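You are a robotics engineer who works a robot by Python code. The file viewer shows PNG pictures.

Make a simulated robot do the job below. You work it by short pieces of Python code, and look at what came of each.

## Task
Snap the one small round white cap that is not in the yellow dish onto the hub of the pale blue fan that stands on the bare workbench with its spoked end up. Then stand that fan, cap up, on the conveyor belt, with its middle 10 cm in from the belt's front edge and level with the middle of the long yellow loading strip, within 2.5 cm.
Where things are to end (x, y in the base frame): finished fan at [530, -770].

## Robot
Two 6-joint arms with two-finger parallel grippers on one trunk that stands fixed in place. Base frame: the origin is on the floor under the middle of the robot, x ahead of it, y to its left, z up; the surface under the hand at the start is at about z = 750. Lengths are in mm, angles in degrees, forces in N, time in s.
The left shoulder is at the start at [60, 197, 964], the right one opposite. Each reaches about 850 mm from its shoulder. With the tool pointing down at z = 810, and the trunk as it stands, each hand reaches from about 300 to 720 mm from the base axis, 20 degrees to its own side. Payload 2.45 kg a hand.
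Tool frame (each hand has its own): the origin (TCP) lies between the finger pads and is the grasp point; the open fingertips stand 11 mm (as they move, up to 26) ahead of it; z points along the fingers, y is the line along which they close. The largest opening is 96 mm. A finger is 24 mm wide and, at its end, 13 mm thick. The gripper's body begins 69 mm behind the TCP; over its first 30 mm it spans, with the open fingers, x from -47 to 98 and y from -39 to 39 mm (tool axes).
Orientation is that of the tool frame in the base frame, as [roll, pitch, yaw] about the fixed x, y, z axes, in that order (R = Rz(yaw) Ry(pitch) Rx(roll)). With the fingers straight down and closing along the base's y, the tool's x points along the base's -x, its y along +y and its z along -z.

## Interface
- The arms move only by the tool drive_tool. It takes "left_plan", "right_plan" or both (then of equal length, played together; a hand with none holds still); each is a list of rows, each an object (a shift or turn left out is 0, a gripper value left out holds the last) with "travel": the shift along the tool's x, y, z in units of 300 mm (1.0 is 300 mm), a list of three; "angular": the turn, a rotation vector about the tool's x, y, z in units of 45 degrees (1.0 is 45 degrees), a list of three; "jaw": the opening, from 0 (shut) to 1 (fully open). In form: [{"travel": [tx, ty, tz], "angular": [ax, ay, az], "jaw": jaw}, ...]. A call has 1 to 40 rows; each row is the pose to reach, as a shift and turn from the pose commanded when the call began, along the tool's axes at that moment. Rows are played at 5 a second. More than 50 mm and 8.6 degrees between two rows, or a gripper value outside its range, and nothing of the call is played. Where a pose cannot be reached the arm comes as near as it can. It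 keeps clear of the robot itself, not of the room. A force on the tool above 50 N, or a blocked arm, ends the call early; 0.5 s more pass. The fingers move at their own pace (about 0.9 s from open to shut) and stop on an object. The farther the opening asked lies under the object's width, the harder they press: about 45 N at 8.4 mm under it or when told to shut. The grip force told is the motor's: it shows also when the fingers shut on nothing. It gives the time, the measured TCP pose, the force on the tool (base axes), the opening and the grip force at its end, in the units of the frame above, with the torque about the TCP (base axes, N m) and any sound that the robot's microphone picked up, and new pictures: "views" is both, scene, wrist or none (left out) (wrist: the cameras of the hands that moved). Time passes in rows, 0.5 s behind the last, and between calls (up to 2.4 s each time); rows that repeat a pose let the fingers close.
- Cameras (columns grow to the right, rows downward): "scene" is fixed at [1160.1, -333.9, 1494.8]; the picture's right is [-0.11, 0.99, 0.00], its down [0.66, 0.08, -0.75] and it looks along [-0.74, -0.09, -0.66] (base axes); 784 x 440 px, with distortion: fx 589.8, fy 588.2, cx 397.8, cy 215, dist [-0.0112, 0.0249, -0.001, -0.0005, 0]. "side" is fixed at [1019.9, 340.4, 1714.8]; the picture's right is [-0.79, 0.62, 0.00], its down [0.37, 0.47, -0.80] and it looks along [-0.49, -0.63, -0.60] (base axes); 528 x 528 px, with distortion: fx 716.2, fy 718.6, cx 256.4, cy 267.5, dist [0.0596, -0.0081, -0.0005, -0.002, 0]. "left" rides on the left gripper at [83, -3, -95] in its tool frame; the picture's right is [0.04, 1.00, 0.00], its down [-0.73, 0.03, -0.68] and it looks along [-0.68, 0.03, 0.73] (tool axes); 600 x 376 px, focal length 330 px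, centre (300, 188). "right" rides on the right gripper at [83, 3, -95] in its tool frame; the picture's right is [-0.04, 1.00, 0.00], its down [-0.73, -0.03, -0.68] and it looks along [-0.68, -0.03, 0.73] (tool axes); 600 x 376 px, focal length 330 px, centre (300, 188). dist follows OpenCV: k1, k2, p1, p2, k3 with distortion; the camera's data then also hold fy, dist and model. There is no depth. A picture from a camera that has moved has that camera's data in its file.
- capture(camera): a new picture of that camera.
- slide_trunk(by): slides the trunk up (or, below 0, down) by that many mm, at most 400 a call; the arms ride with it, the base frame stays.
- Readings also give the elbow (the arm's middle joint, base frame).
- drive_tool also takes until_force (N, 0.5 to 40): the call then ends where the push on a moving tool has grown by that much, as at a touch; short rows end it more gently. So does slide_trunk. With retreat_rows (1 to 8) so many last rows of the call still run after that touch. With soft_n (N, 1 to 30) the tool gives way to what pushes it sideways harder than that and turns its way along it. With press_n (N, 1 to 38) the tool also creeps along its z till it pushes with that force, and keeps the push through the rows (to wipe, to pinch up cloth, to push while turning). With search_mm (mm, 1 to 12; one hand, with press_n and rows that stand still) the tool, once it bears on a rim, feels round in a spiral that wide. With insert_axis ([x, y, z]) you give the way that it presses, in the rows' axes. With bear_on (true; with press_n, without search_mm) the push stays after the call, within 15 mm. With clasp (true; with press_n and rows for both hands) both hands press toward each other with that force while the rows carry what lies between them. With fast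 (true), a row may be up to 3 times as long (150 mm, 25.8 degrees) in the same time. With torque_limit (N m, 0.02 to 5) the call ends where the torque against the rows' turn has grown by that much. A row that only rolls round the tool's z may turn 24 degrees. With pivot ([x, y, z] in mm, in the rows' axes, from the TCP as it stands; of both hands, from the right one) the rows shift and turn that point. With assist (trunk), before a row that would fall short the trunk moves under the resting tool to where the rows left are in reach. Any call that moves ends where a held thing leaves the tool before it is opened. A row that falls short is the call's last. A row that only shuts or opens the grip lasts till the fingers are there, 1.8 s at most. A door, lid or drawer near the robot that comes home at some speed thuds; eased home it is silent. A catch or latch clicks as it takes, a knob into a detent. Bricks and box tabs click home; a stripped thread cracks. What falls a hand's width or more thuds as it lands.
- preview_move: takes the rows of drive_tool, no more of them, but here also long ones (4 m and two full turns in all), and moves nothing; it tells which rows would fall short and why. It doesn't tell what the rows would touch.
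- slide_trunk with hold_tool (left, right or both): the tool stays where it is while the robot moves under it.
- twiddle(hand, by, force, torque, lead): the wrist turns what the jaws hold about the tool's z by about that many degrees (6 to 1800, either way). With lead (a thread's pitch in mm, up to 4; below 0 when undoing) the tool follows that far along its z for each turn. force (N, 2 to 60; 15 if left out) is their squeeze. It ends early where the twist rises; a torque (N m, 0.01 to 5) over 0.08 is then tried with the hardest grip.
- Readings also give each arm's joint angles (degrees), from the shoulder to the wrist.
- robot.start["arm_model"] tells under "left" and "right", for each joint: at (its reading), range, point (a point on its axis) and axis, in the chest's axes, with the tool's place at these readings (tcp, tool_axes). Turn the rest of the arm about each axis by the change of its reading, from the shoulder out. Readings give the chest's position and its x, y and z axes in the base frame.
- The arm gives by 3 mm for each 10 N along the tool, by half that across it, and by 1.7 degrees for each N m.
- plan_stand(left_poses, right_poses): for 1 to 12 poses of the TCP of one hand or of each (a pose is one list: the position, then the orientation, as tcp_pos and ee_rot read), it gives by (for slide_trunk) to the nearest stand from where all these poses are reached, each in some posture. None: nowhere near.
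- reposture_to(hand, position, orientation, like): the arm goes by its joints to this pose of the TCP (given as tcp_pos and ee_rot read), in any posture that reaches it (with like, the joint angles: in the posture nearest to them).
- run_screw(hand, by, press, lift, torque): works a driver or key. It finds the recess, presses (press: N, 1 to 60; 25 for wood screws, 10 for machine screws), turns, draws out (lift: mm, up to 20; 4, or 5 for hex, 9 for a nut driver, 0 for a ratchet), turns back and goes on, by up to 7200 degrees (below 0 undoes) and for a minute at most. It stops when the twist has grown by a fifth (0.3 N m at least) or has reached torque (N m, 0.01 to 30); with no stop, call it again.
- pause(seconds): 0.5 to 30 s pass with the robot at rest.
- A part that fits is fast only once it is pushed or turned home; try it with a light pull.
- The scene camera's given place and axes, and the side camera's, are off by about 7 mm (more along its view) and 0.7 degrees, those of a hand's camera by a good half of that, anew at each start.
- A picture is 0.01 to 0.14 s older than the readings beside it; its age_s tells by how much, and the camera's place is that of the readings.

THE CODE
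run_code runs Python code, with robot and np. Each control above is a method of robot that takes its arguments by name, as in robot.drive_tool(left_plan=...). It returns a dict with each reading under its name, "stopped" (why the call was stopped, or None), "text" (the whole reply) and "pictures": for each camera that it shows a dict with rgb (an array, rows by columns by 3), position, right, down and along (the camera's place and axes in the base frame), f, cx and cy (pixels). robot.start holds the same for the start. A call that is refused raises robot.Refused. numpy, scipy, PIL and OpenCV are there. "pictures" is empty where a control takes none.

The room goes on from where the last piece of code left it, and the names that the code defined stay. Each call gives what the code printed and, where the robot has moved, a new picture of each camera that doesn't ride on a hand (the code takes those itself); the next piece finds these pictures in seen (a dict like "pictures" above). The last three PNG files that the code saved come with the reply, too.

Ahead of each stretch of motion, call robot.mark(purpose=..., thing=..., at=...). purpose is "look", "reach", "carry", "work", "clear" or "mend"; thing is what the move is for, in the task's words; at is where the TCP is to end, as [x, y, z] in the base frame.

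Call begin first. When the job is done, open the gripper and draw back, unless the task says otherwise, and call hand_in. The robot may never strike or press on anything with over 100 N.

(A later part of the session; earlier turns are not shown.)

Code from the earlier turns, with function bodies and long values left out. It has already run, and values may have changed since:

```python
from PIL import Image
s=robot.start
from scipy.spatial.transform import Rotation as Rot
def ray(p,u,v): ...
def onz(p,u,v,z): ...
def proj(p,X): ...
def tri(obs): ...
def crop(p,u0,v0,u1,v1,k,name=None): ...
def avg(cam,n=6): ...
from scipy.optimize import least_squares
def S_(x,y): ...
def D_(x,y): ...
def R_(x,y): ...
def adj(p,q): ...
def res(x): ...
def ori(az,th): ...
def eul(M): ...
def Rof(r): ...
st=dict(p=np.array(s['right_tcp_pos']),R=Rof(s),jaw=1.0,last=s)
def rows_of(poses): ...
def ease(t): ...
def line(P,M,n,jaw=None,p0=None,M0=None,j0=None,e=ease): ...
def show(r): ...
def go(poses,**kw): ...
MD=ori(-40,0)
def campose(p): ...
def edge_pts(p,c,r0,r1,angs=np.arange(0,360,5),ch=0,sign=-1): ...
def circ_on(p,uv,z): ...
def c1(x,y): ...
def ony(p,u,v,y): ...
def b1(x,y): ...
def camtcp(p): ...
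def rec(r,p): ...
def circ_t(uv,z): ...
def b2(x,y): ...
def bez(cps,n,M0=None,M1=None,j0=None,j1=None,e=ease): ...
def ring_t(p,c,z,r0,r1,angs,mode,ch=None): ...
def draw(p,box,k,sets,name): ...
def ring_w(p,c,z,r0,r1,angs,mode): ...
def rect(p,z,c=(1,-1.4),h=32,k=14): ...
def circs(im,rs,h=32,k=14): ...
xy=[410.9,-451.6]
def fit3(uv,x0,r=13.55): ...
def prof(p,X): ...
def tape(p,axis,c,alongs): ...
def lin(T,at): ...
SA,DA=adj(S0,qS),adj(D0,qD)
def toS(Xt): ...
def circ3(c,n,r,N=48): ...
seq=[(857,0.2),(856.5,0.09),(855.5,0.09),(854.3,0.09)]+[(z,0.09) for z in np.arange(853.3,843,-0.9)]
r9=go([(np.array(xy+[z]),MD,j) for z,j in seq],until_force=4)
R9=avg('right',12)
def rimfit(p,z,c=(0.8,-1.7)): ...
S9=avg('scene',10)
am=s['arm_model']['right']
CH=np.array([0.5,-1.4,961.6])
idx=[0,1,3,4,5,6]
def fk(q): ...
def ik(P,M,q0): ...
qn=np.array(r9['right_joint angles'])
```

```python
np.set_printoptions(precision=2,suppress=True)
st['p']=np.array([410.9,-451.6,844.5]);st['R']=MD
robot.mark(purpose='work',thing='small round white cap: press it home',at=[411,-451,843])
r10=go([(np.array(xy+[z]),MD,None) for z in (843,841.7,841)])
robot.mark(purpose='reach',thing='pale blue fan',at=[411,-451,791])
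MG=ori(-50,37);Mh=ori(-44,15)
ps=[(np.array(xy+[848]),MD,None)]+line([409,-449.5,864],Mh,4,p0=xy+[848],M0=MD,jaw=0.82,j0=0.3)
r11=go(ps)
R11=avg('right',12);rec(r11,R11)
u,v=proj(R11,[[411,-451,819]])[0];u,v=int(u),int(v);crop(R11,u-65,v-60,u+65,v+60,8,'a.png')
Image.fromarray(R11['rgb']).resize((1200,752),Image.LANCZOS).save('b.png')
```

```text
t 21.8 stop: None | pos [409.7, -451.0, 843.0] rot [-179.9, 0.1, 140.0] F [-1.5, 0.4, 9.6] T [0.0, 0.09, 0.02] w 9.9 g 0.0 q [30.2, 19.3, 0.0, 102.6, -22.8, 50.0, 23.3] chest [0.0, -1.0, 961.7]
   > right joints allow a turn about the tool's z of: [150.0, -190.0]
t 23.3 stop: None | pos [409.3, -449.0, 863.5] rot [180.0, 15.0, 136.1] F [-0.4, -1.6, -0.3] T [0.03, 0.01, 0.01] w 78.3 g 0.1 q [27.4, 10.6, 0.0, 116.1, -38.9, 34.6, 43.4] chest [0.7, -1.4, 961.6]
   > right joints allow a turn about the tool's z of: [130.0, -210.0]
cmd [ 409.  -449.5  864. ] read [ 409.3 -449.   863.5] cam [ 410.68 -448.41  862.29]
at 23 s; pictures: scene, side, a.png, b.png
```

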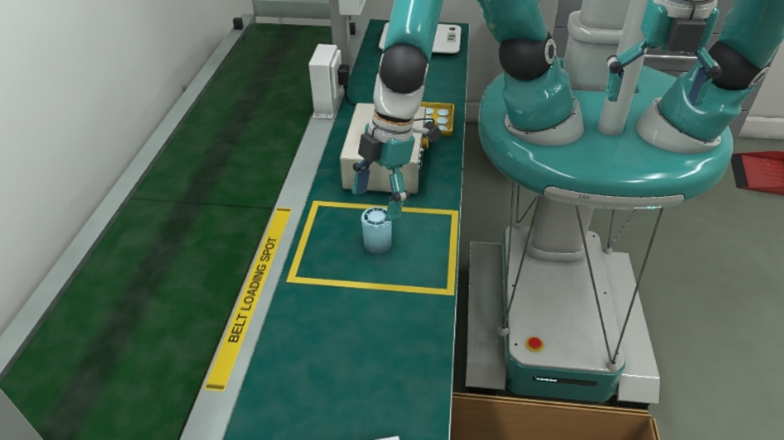

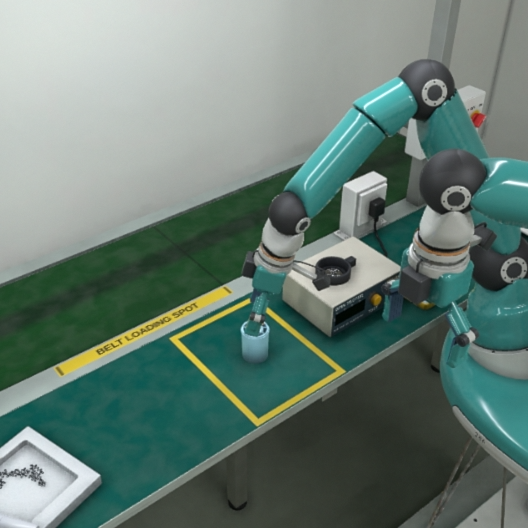

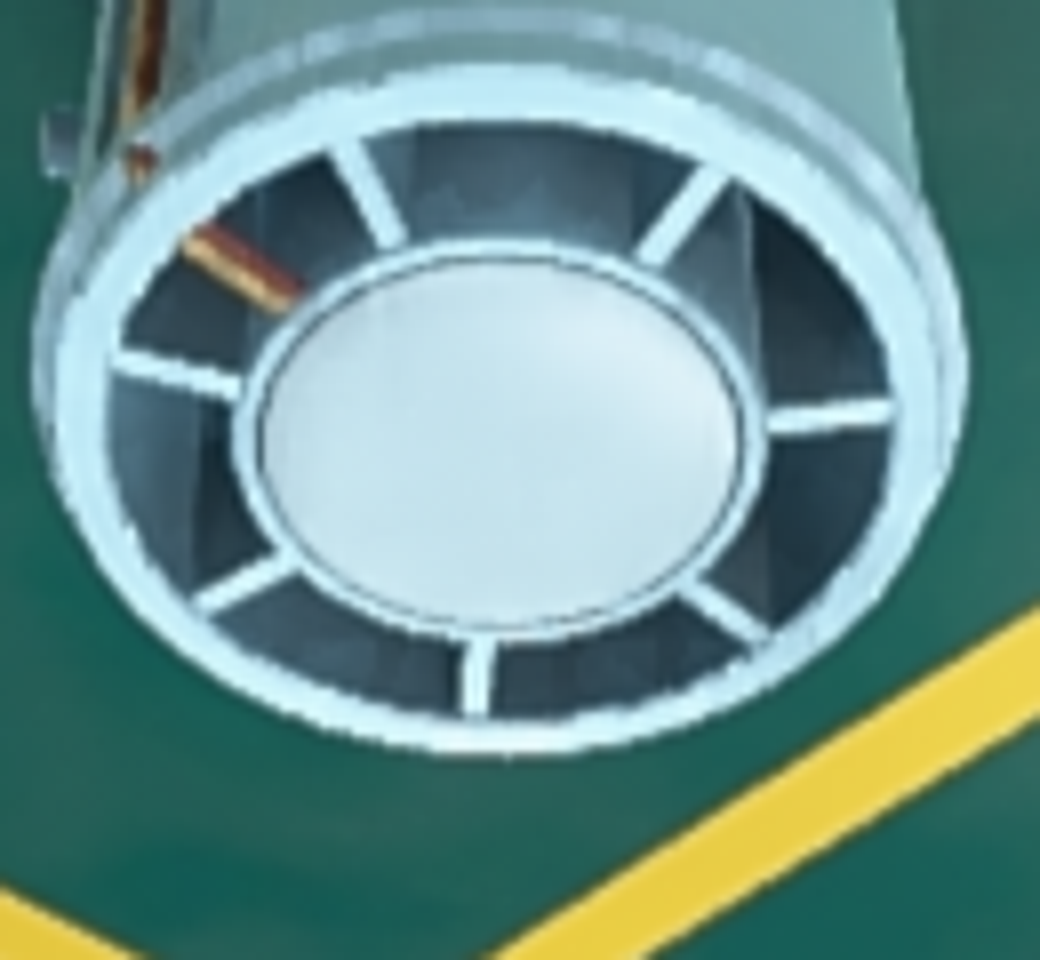

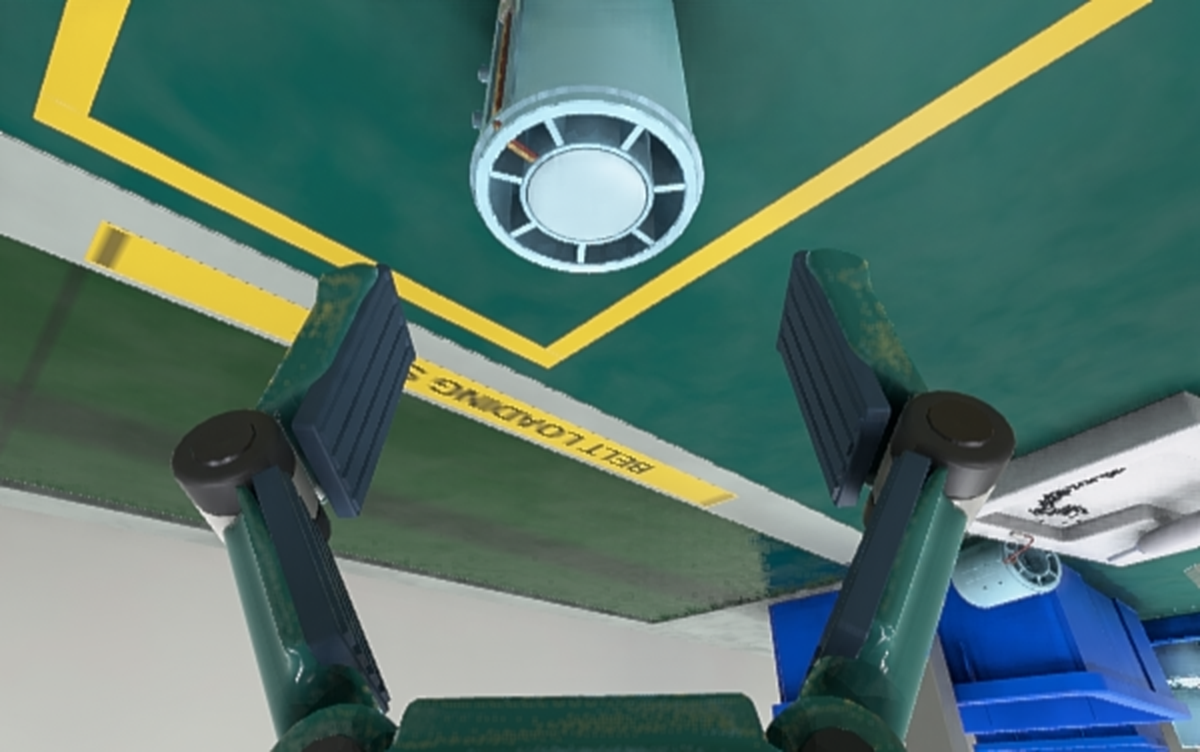

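```python
e=ring_w(R11,(411.5,-450.5),818.5,20,24,np.arange(0,360,4),1)
for z in (817,818.5,820): print(z,circ_on(R11,e,z))
ps=line([411,-451.5,792],MG,8)
print(robot.preview_move(right_plan=rows_of(ps))['text'])
r12=go(ps)
R12=avg('right',4);rec(r12,R12)
Image.fromarray(R12['rgb']).resize((1200,752),Image.LANCZOS).save('b.png')
```

```text
817 (array([ 410.35, -451.65,   22.35]), np.float64(0.7245781598692712))
818.5 (array([ 409.4 , -450.64,   22.06]), np.float64(0.7150408575812107))
820 (array([ 408.45, -449.63,   21.77]), np.float64(0.7055034059745722))
every row is in reach
t 25.3 stop: None | pos [412.5, -451.3, 789.9] rot [180.0, 37.0, 130.3] F [-0.8, -0.7, -0.5] T [0.02, 0.0, 0.01] w 78.3 g 0.1 q [27.8, 20.3, 0.0, 135.3, -129.9, 35.2, 140.9] chest [0.6, -1.5, 961.6]
   > right joints allow a turn about the tool's z of: [30.0, -310.0]
cmd [ 411.  -451.5  792. ] read [ 412.5 -451.3  789.9] cam [ 414.1  -449.29  789.74]
at 25 s; pictures: scene, side, b.png
```

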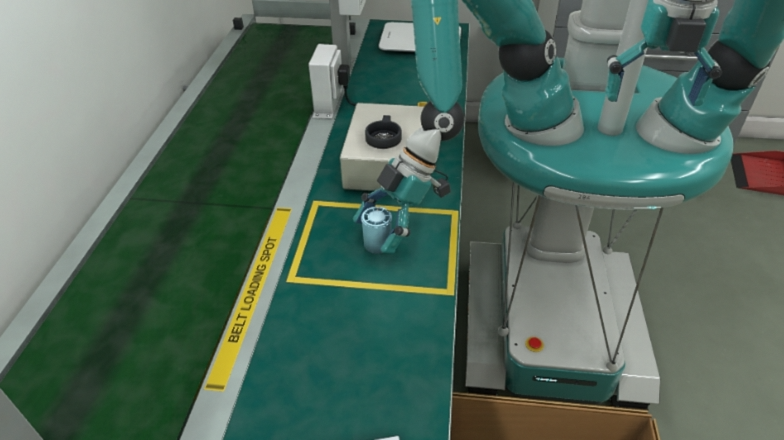

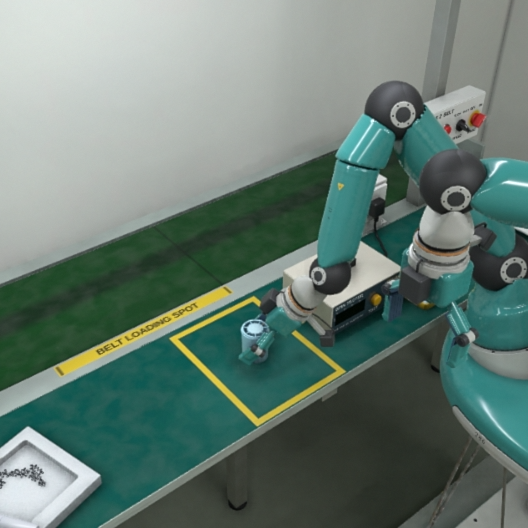

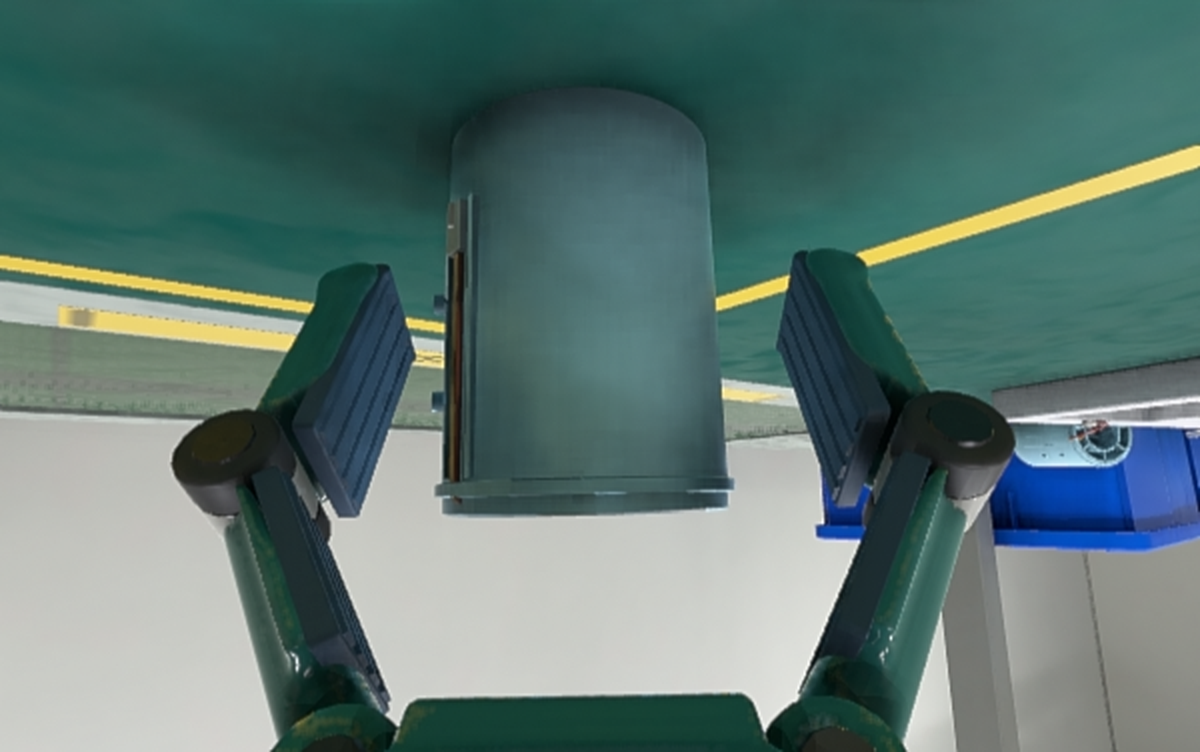

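```python
PG=np.array([409.2,-453,792.])
r13=go([(PG,MG,j) for j in (0.72,0.62,0.53,0.46,0.44,0.44)])
R13=avg('right',4);rec(r13,R13)
Image.fromarray(R13['rgb']).resize((1200,752),Image.LANCZOS).save('b.png')
# the belt's front edge and the strip
S13=avg('scene',6)
for uv in (S_(300,410),S_(110,815),S_(410,95)): print(onz(SA,*uv,750))
crop(S13,150,180,330,420,5,'a.png')
```

```text
t 27.1 stop: None | pos [408.7, -450.2, 790.2] rot [-179.9, 37.0, 130.2] F [1.7, 0.3, 2.6] T [0.0, -0.06, -0.02] w 50.9 g 38.5 q [28.3, 19.9, 0.0, 135.6, -130.4, 35.0, 141.1] chest [0.6, -1.3, 961.6]
   > right joints allow a turn about the tool's z of: [30.0, -310.0]
cmd [ 409.2 -453.   792. ] read [ 408.7 -450.2  790.2] cam [ 409.88 -450.45  789.52]
[ 501.39 -661.64  750.  ]
[ 668.83 -670.18  750.  ]
[ 336.95 -667.63  750.  ]
at 27 s; pictures: scene, side, b.png, a.png
```

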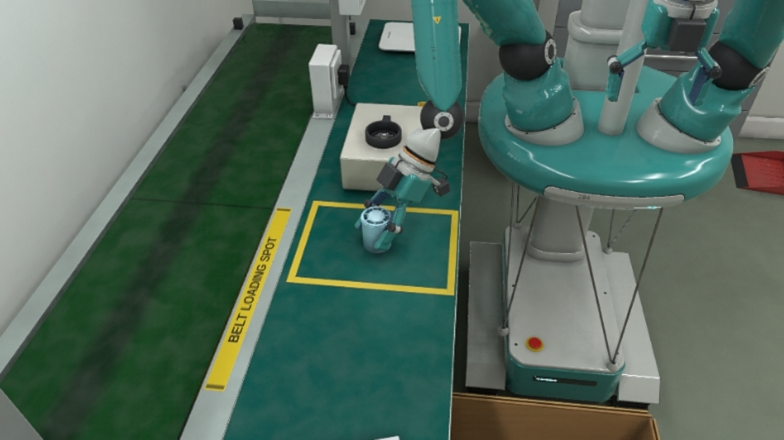

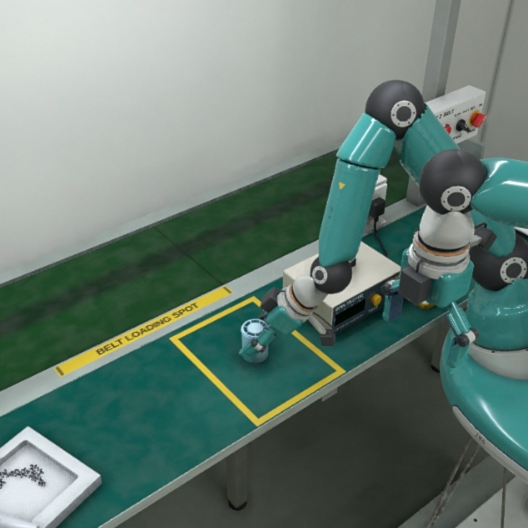

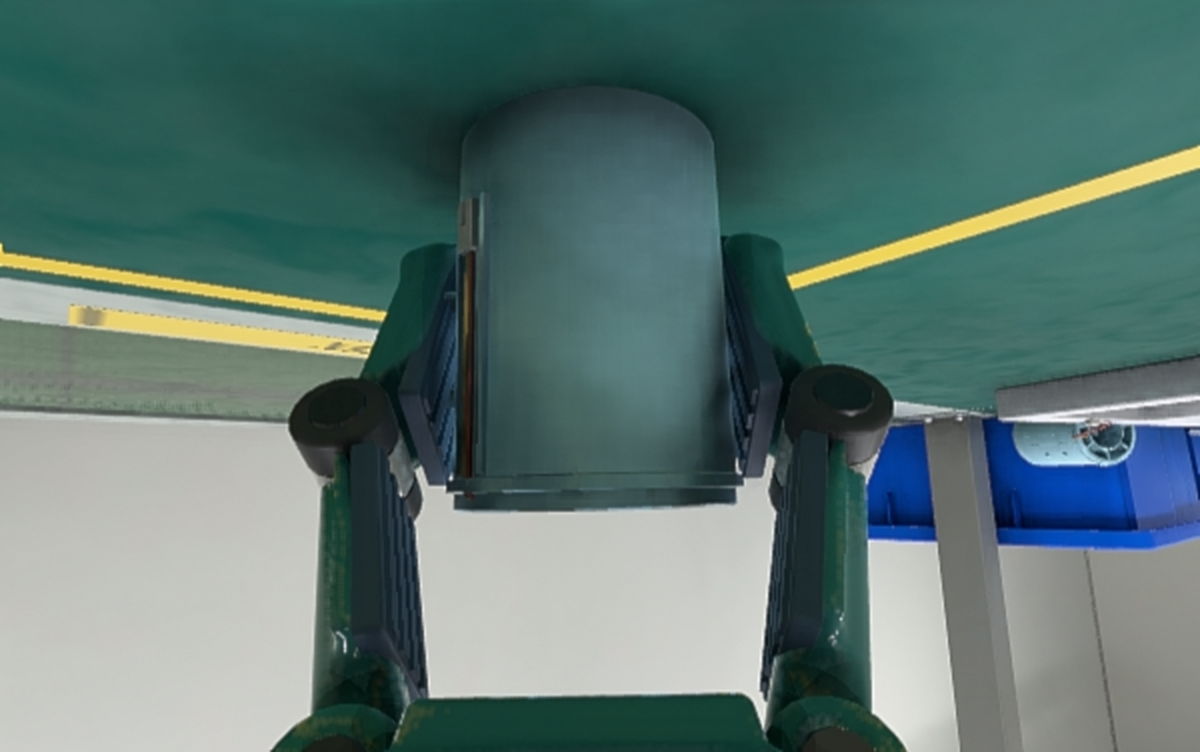

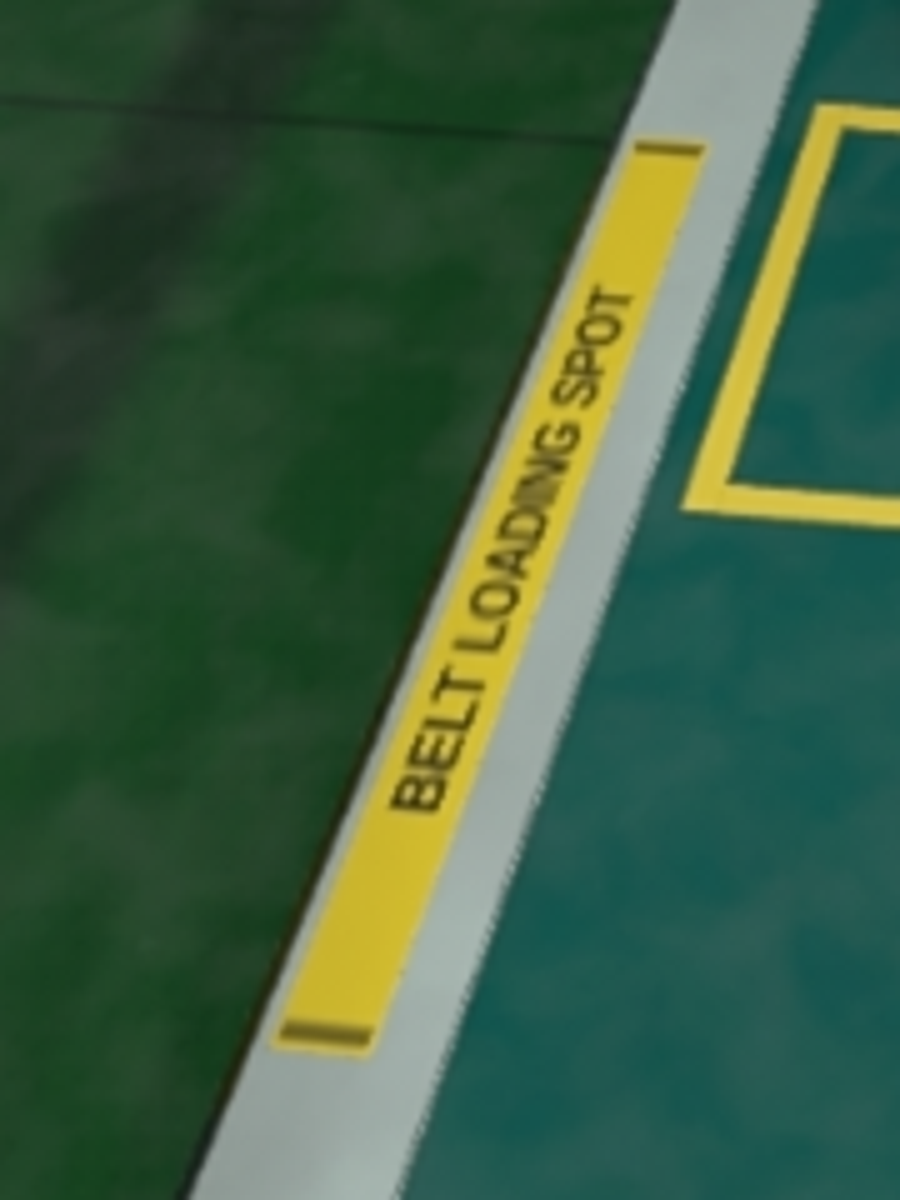

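```python
MP=ori(-54,37)
PP=np.array([529,-771.5,792.])
ps=bez([PG,PG+[0,0,75],PP+[-20,55,75],PP+[0,0,13]],15,M0=MG,M1=MP,e=lambda t:0.85*t*t*(3-2*t)+0.15*t)
q=np.array(r13['right_joint angles'])
for P,M,_ in ps: q,e=ik(P,M,q);print(P,q[idx])
pv=robot.preview_move(right_plan=rows_of(ps))['text'];print(pv)
if 'every row' in pv:
    robot.mark(purpose='carry',thing='pale blue fan with its cap',at=[530,-770,790])
    r14=go(ps)
    R14=avg('right',4);rec(r14,R14)
    Image.fromarray(R14['rgb']).resize((1200,752),Image.LANCZOS).save('b.png')
```

```text
[ 409.56 -453.96  799.65] [  27.83   18.73  135.18 -127.57   34.21  138.51]
[ 412.14 -460.77  812.68] [  27.86   16.75  133.76 -123.24   32.29  133.48]
[ 418.06 -476.4   825.61] [  28.93   15.37  130.58 -117.9    29.59  126.44]
[ 426.62 -499.02  835.83] [  30.81   15.16  125.94 -111.86   26.66  118.15]
[ 436.98 -526.44  843.13] [  33.1    16.12  120.13 -104.64   23.88  108.57]
[ 448.54 -557.04  847.73] [ 35.5   18.11 113.35 -95.63  21.53  97.3 ]
[ 460.78 -589.45  849.82] [ 37.82  20.98 105.74 -84.52  19.94  84.17]
[ 473.23 -622.46  849.55] [ 39.96  24.59  97.4  -71.87  19.4   69.75]
[ 485.43 -654.87  847.05] [ 41.86  28.81  88.44 -59.14  20.06  55.5 ]
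[ 496.94 -685.48  842.43] [ 43.5   33.49  79.02 -47.92  21.85  42.98]
[ 507.31 -713.1   835.89] [ 44.9   38.52  69.3  -39.02  24.49  32.98]
[ 516.05 -736.51  827.75] [ 46.03  43.67  59.63 -32.44  27.6   25.47]
[ 522.74 -754.5   818.71] [ 46.9   48.58  50.65 -27.88  30.75  20.17]
[ 527.05 -766.17  810.26] [ 47.5   52.6   43.49 -25.05  33.33  16.81]
[ 529.  -771.5  805. ] [ 47.79  54.85  39.6  -23.77  34.72  15.26]
every row is in reach
t 30.6 stop: None | pos [528.4, -771.5, 804.3] rot [-179.9, 36.9, 126.3] F [-0.5, 0.2, -0.7] T [0.0, -0.02, -0.01] w 50.9 g 38.5 q [47.9, 54.5, 0.0, 40.1, -23.7, 34.4, 15.0] chest [0.6, -1.4, 961.6]
   > right joints allow a turn about the tool's z of: [150.0, -180.0]
cmd [ 529.  -771.5  805. ] read [ 528.4 -771.5  804.3] cam [ 529.44 -768.77  803.84]
at 31 s; pictures: scene, side, b.png
```

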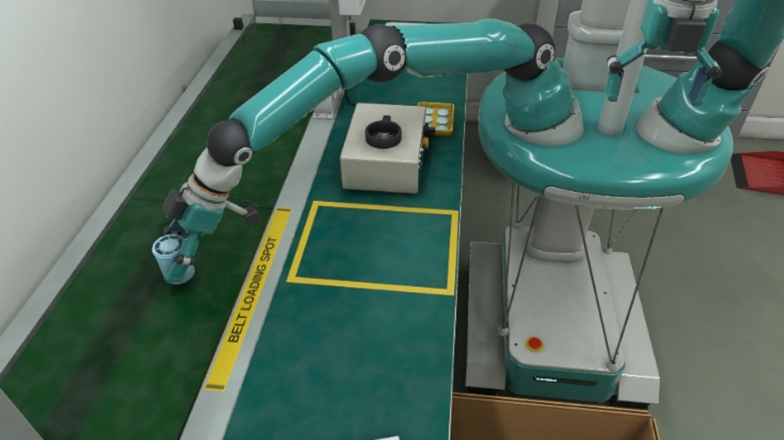

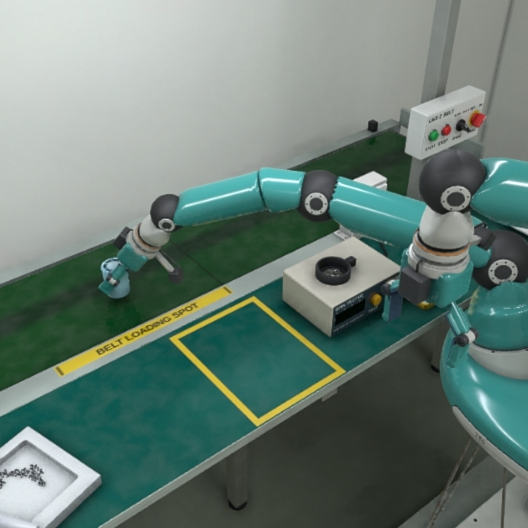

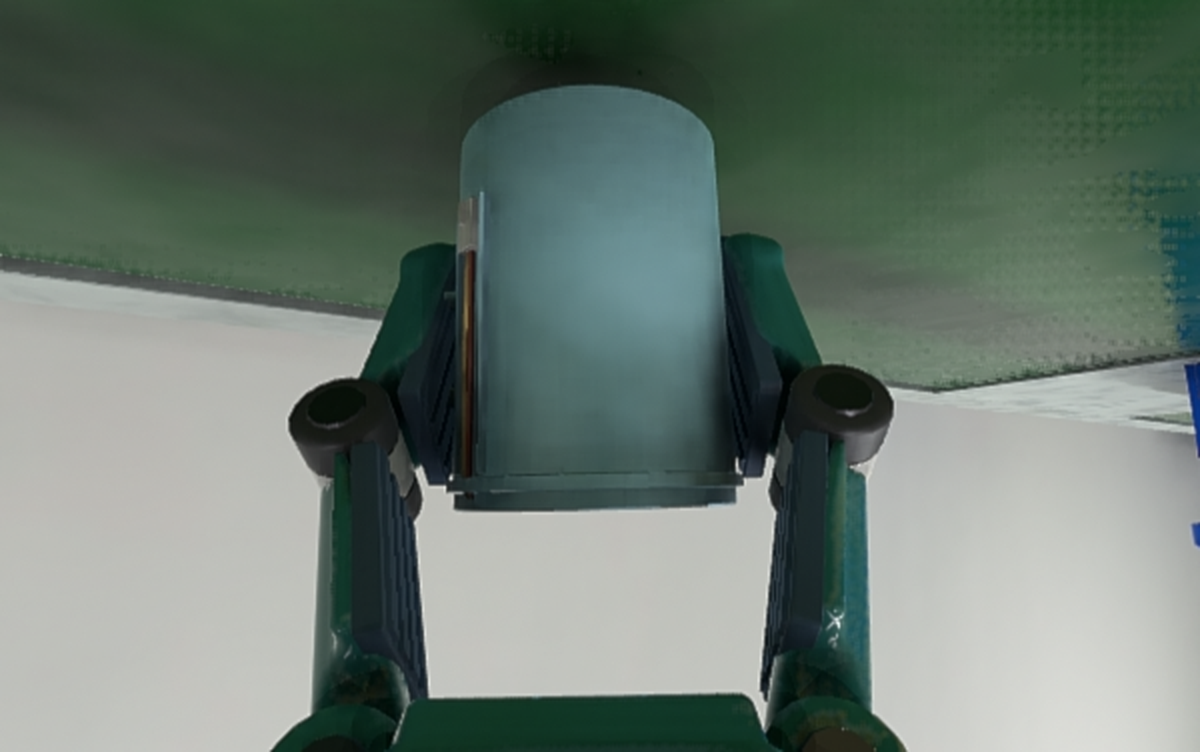

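```python
zs=[802,799,796.5,794.5,793,791.5,790,788.5,787,785.5,784,782.5,781]
r15=go([(np.array([529,-771.5,z]),MP,None) for z in zs],until_force=3)
R15=avg('right',4);rec(r15,R15)
Image.fromarray(R15['rgb']).resize((1200,752),Image.LANCZOS).save('b.png')
```

```text
t 33.3 stop: stopped in row 11 (right hand): the force on the tool changed by as much as was asked; the commanded pose now lies on the row's line, as far along as the tool got | pos [529.4, -770.5, 785.7] rot [-180.0, 36.9, 126.3] F [-1.2, -0.2, 2.7] T [0.04, -0.05, 0.0] w 50.9 g 38.6 q [48.2, 56.2, 0.0, 40.2, -24.2, 32.8, 15.6] chest [0.5, -1.3, 961.6]
   > right joints allow a turn about the tool's z of: [150.0, -180.0]
   > stopped in row 11 (right hand): the force on the tool changed by as much as was asked; the commanded pose now lies on the row's line, as far along as the tool got
cmd [ 529.4 -770.5  785.7] read [ 529.4 -770.5  785.7] cam [ 529.49 -770.11  786.52]
at 33 s; pictures: scene, side, b.png
```

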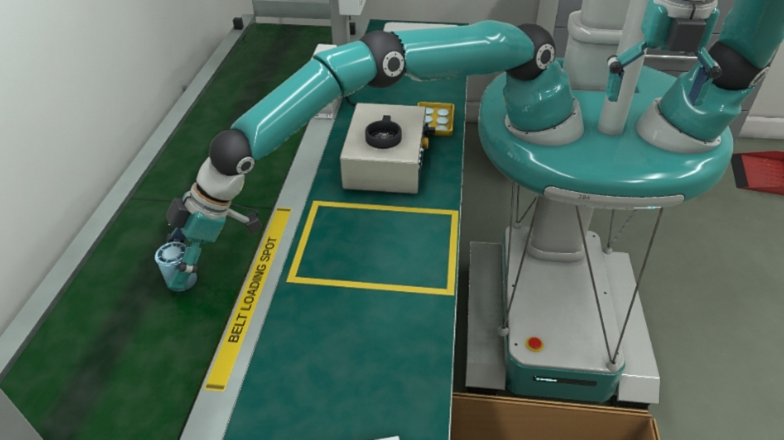

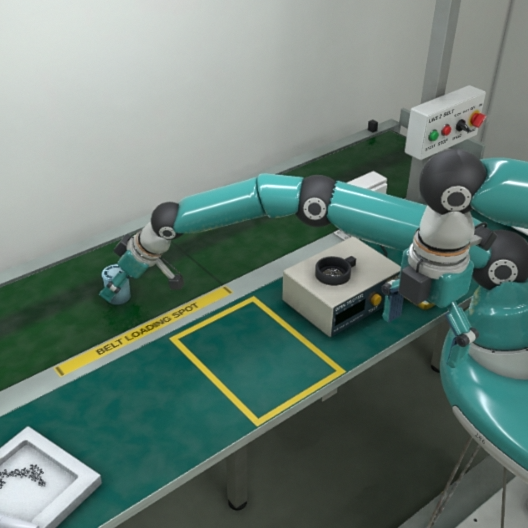

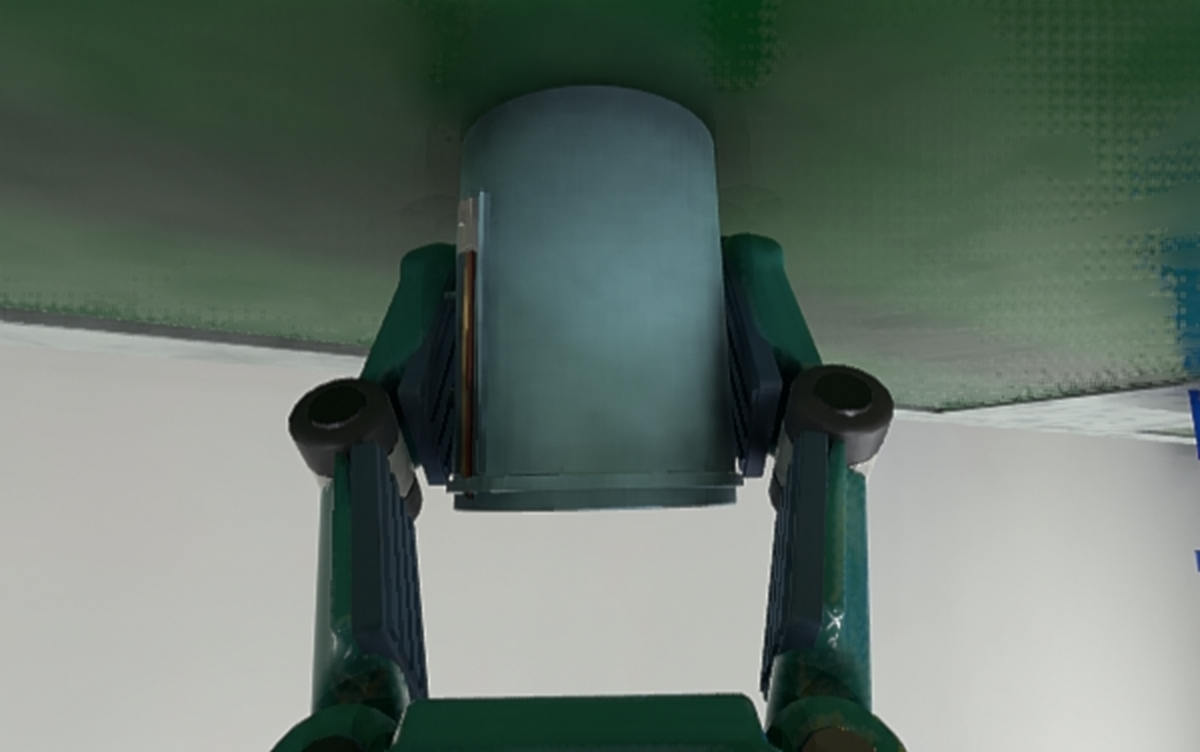

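```python
P0=st['p'].copy();M0=st['R'].copy();zt=M0[:,2]
PE=P0-zt*130+[0,0,25]
robot.mark(purpose='clear',thing='pale blue fan on the belt',at=[float(v) for v in PE])
ps=[(P0,M0,0.6),(P0,M0,0.75),(P0,M0,0.88),(P0-zt*2,M0,0.92)]+line(PE,M0,7,p0=P0-zt*2,M0=M0,jaw=1.0,j0=0.92,e=lambda t:0.85*t*t*(3-2*t)+0.15*t)
print(robot.preview_move(right_plan=rows_of(ps))['text'])
r16=go(ps)
R16=avg('right',8);S16=avg('scene',8);D16=avg('side',8)
Image.fromarray(R16['rgb']).resize((1200,752),Image.LANCZOS).save('a.png')
crop(S16,135,225,225,305,10,'b.png');crop(D16,80,245,160,320,10,'c.png')
print(proj(SA,[[530,-770,815]]),proj(DA,[[530,-770,815]]),proj(R16,[[530,-770,815]]))
```

```text
every row is in reach
t 37.0 stop: None | pos [482.2, -708.9, 914.1] rot [-180.0, 36.7, 126.3] F [-0.1, 0.0, -0.2] T [0.01, 0.03, 0.02] w 96.0 g 0.0 q [44.3, 28.8, 0.0, 71.2, -31.7, 31.5, 25.2] chest [0.6, -1.4, 961.6]
   > right joints allow a turn about the tool's z of: [140.0, -200.0]
[[172.92 252.63]] [[114.74 272.38]] [[301.1   57.49]]
at 37 s; pictures: scene, side, a.png, b.png, c.png
```

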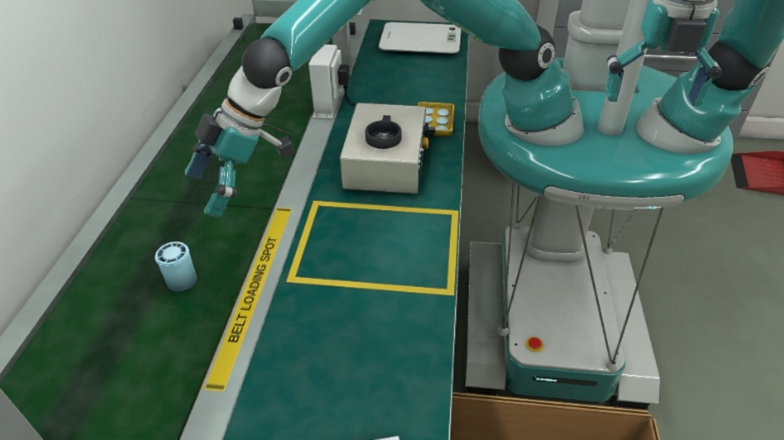

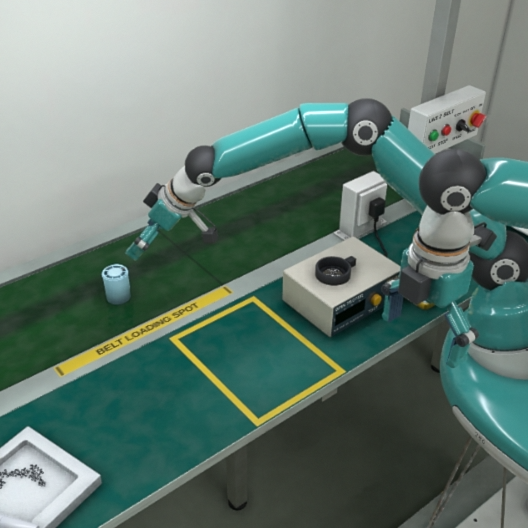

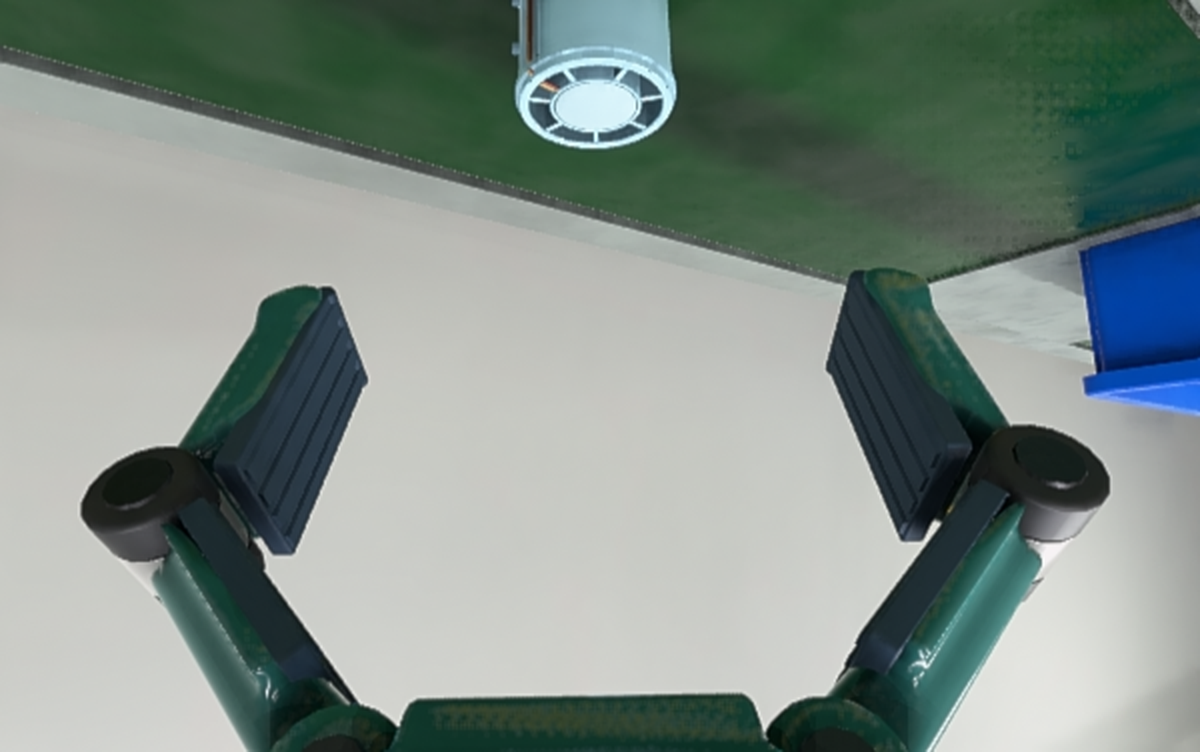

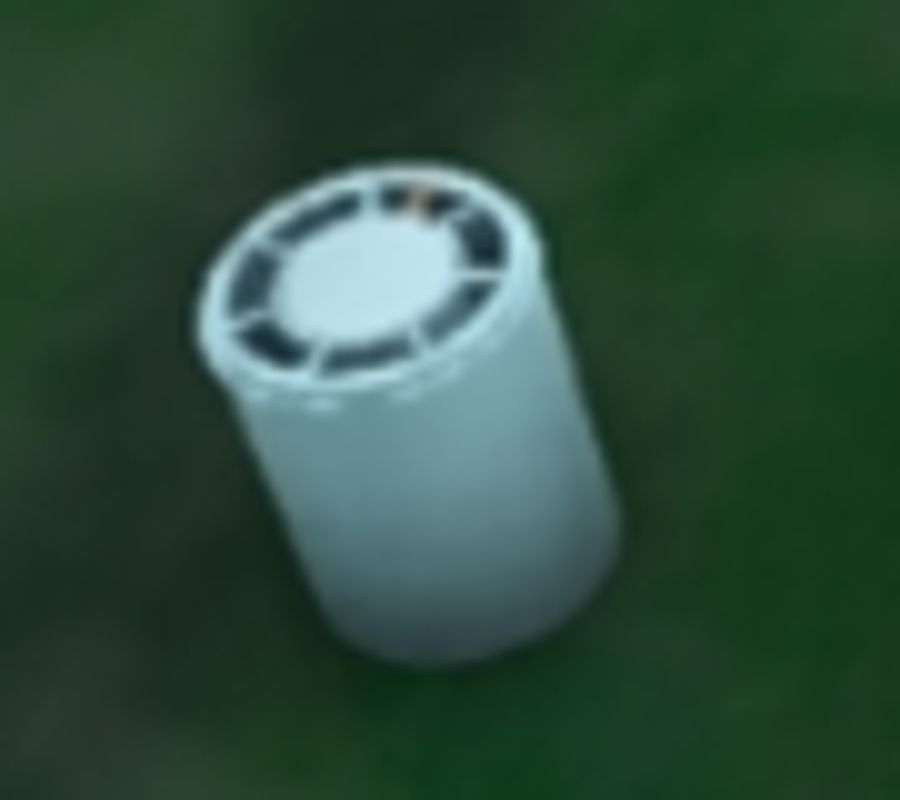

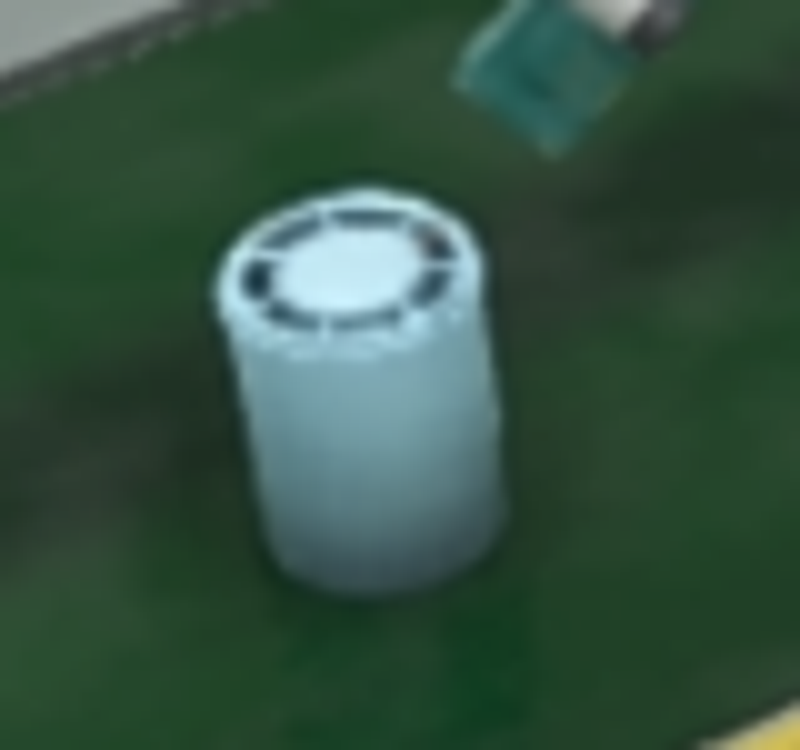

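```python
obs=[(SA,135+36.8,225+27.6),(DA,80+34.8,245+26.9),(R16,297.7,53)]
print(tri(obs));[print(onz(*o,815)) for o in obs]
print('belt edge',[onz(SA,150+x/5,180+y/5,748) for x,y in ((612,150),(440,580),(250,1045))])
crop(R16,248,10,348,90,10,'a.png')
```

```text
(array([ 528.26, -772.71,  812.54]), [0.6, 1.0, 1.6])
[ 530.08 -771.84  815.  ]
[ 529.06 -771.28  815.  ]
[ 525.22 -766.98  815.  ]
belt edge [array([ 337.54, -666.98,  748.  ]), array([ 554.14, -666.52,  748.  ]), array([ 729.  , -667.25,  748.  ])]
at 37 s; pictures: a.png
```

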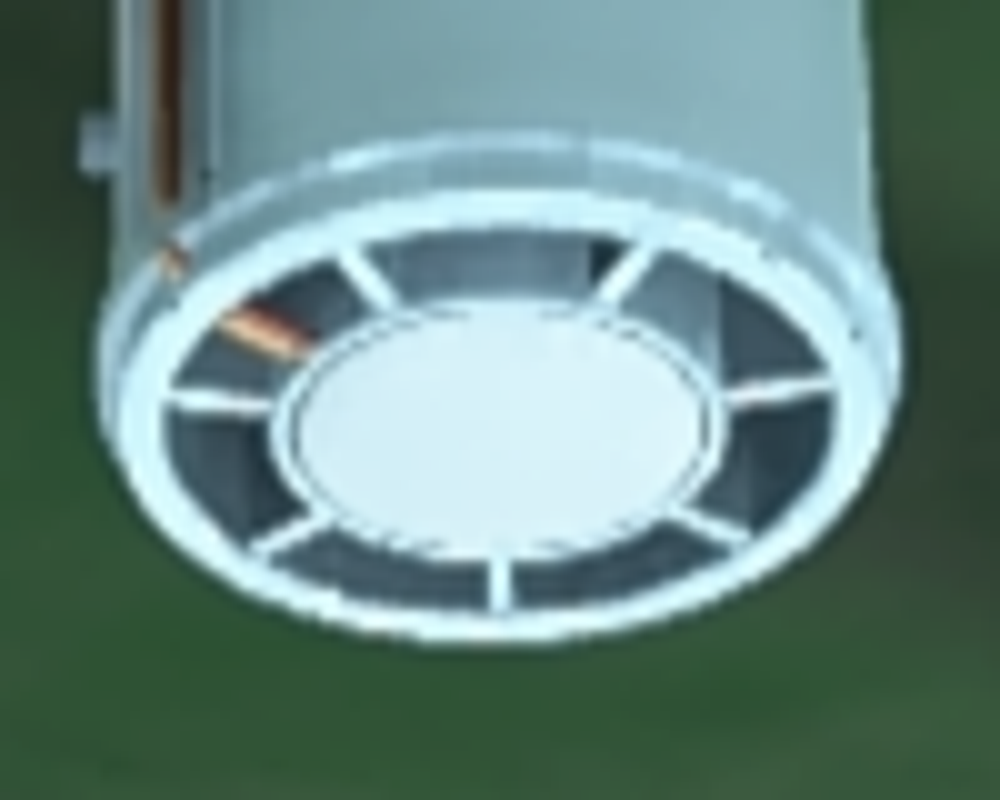

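Request:
hand_in()

```text
Handed in.
```

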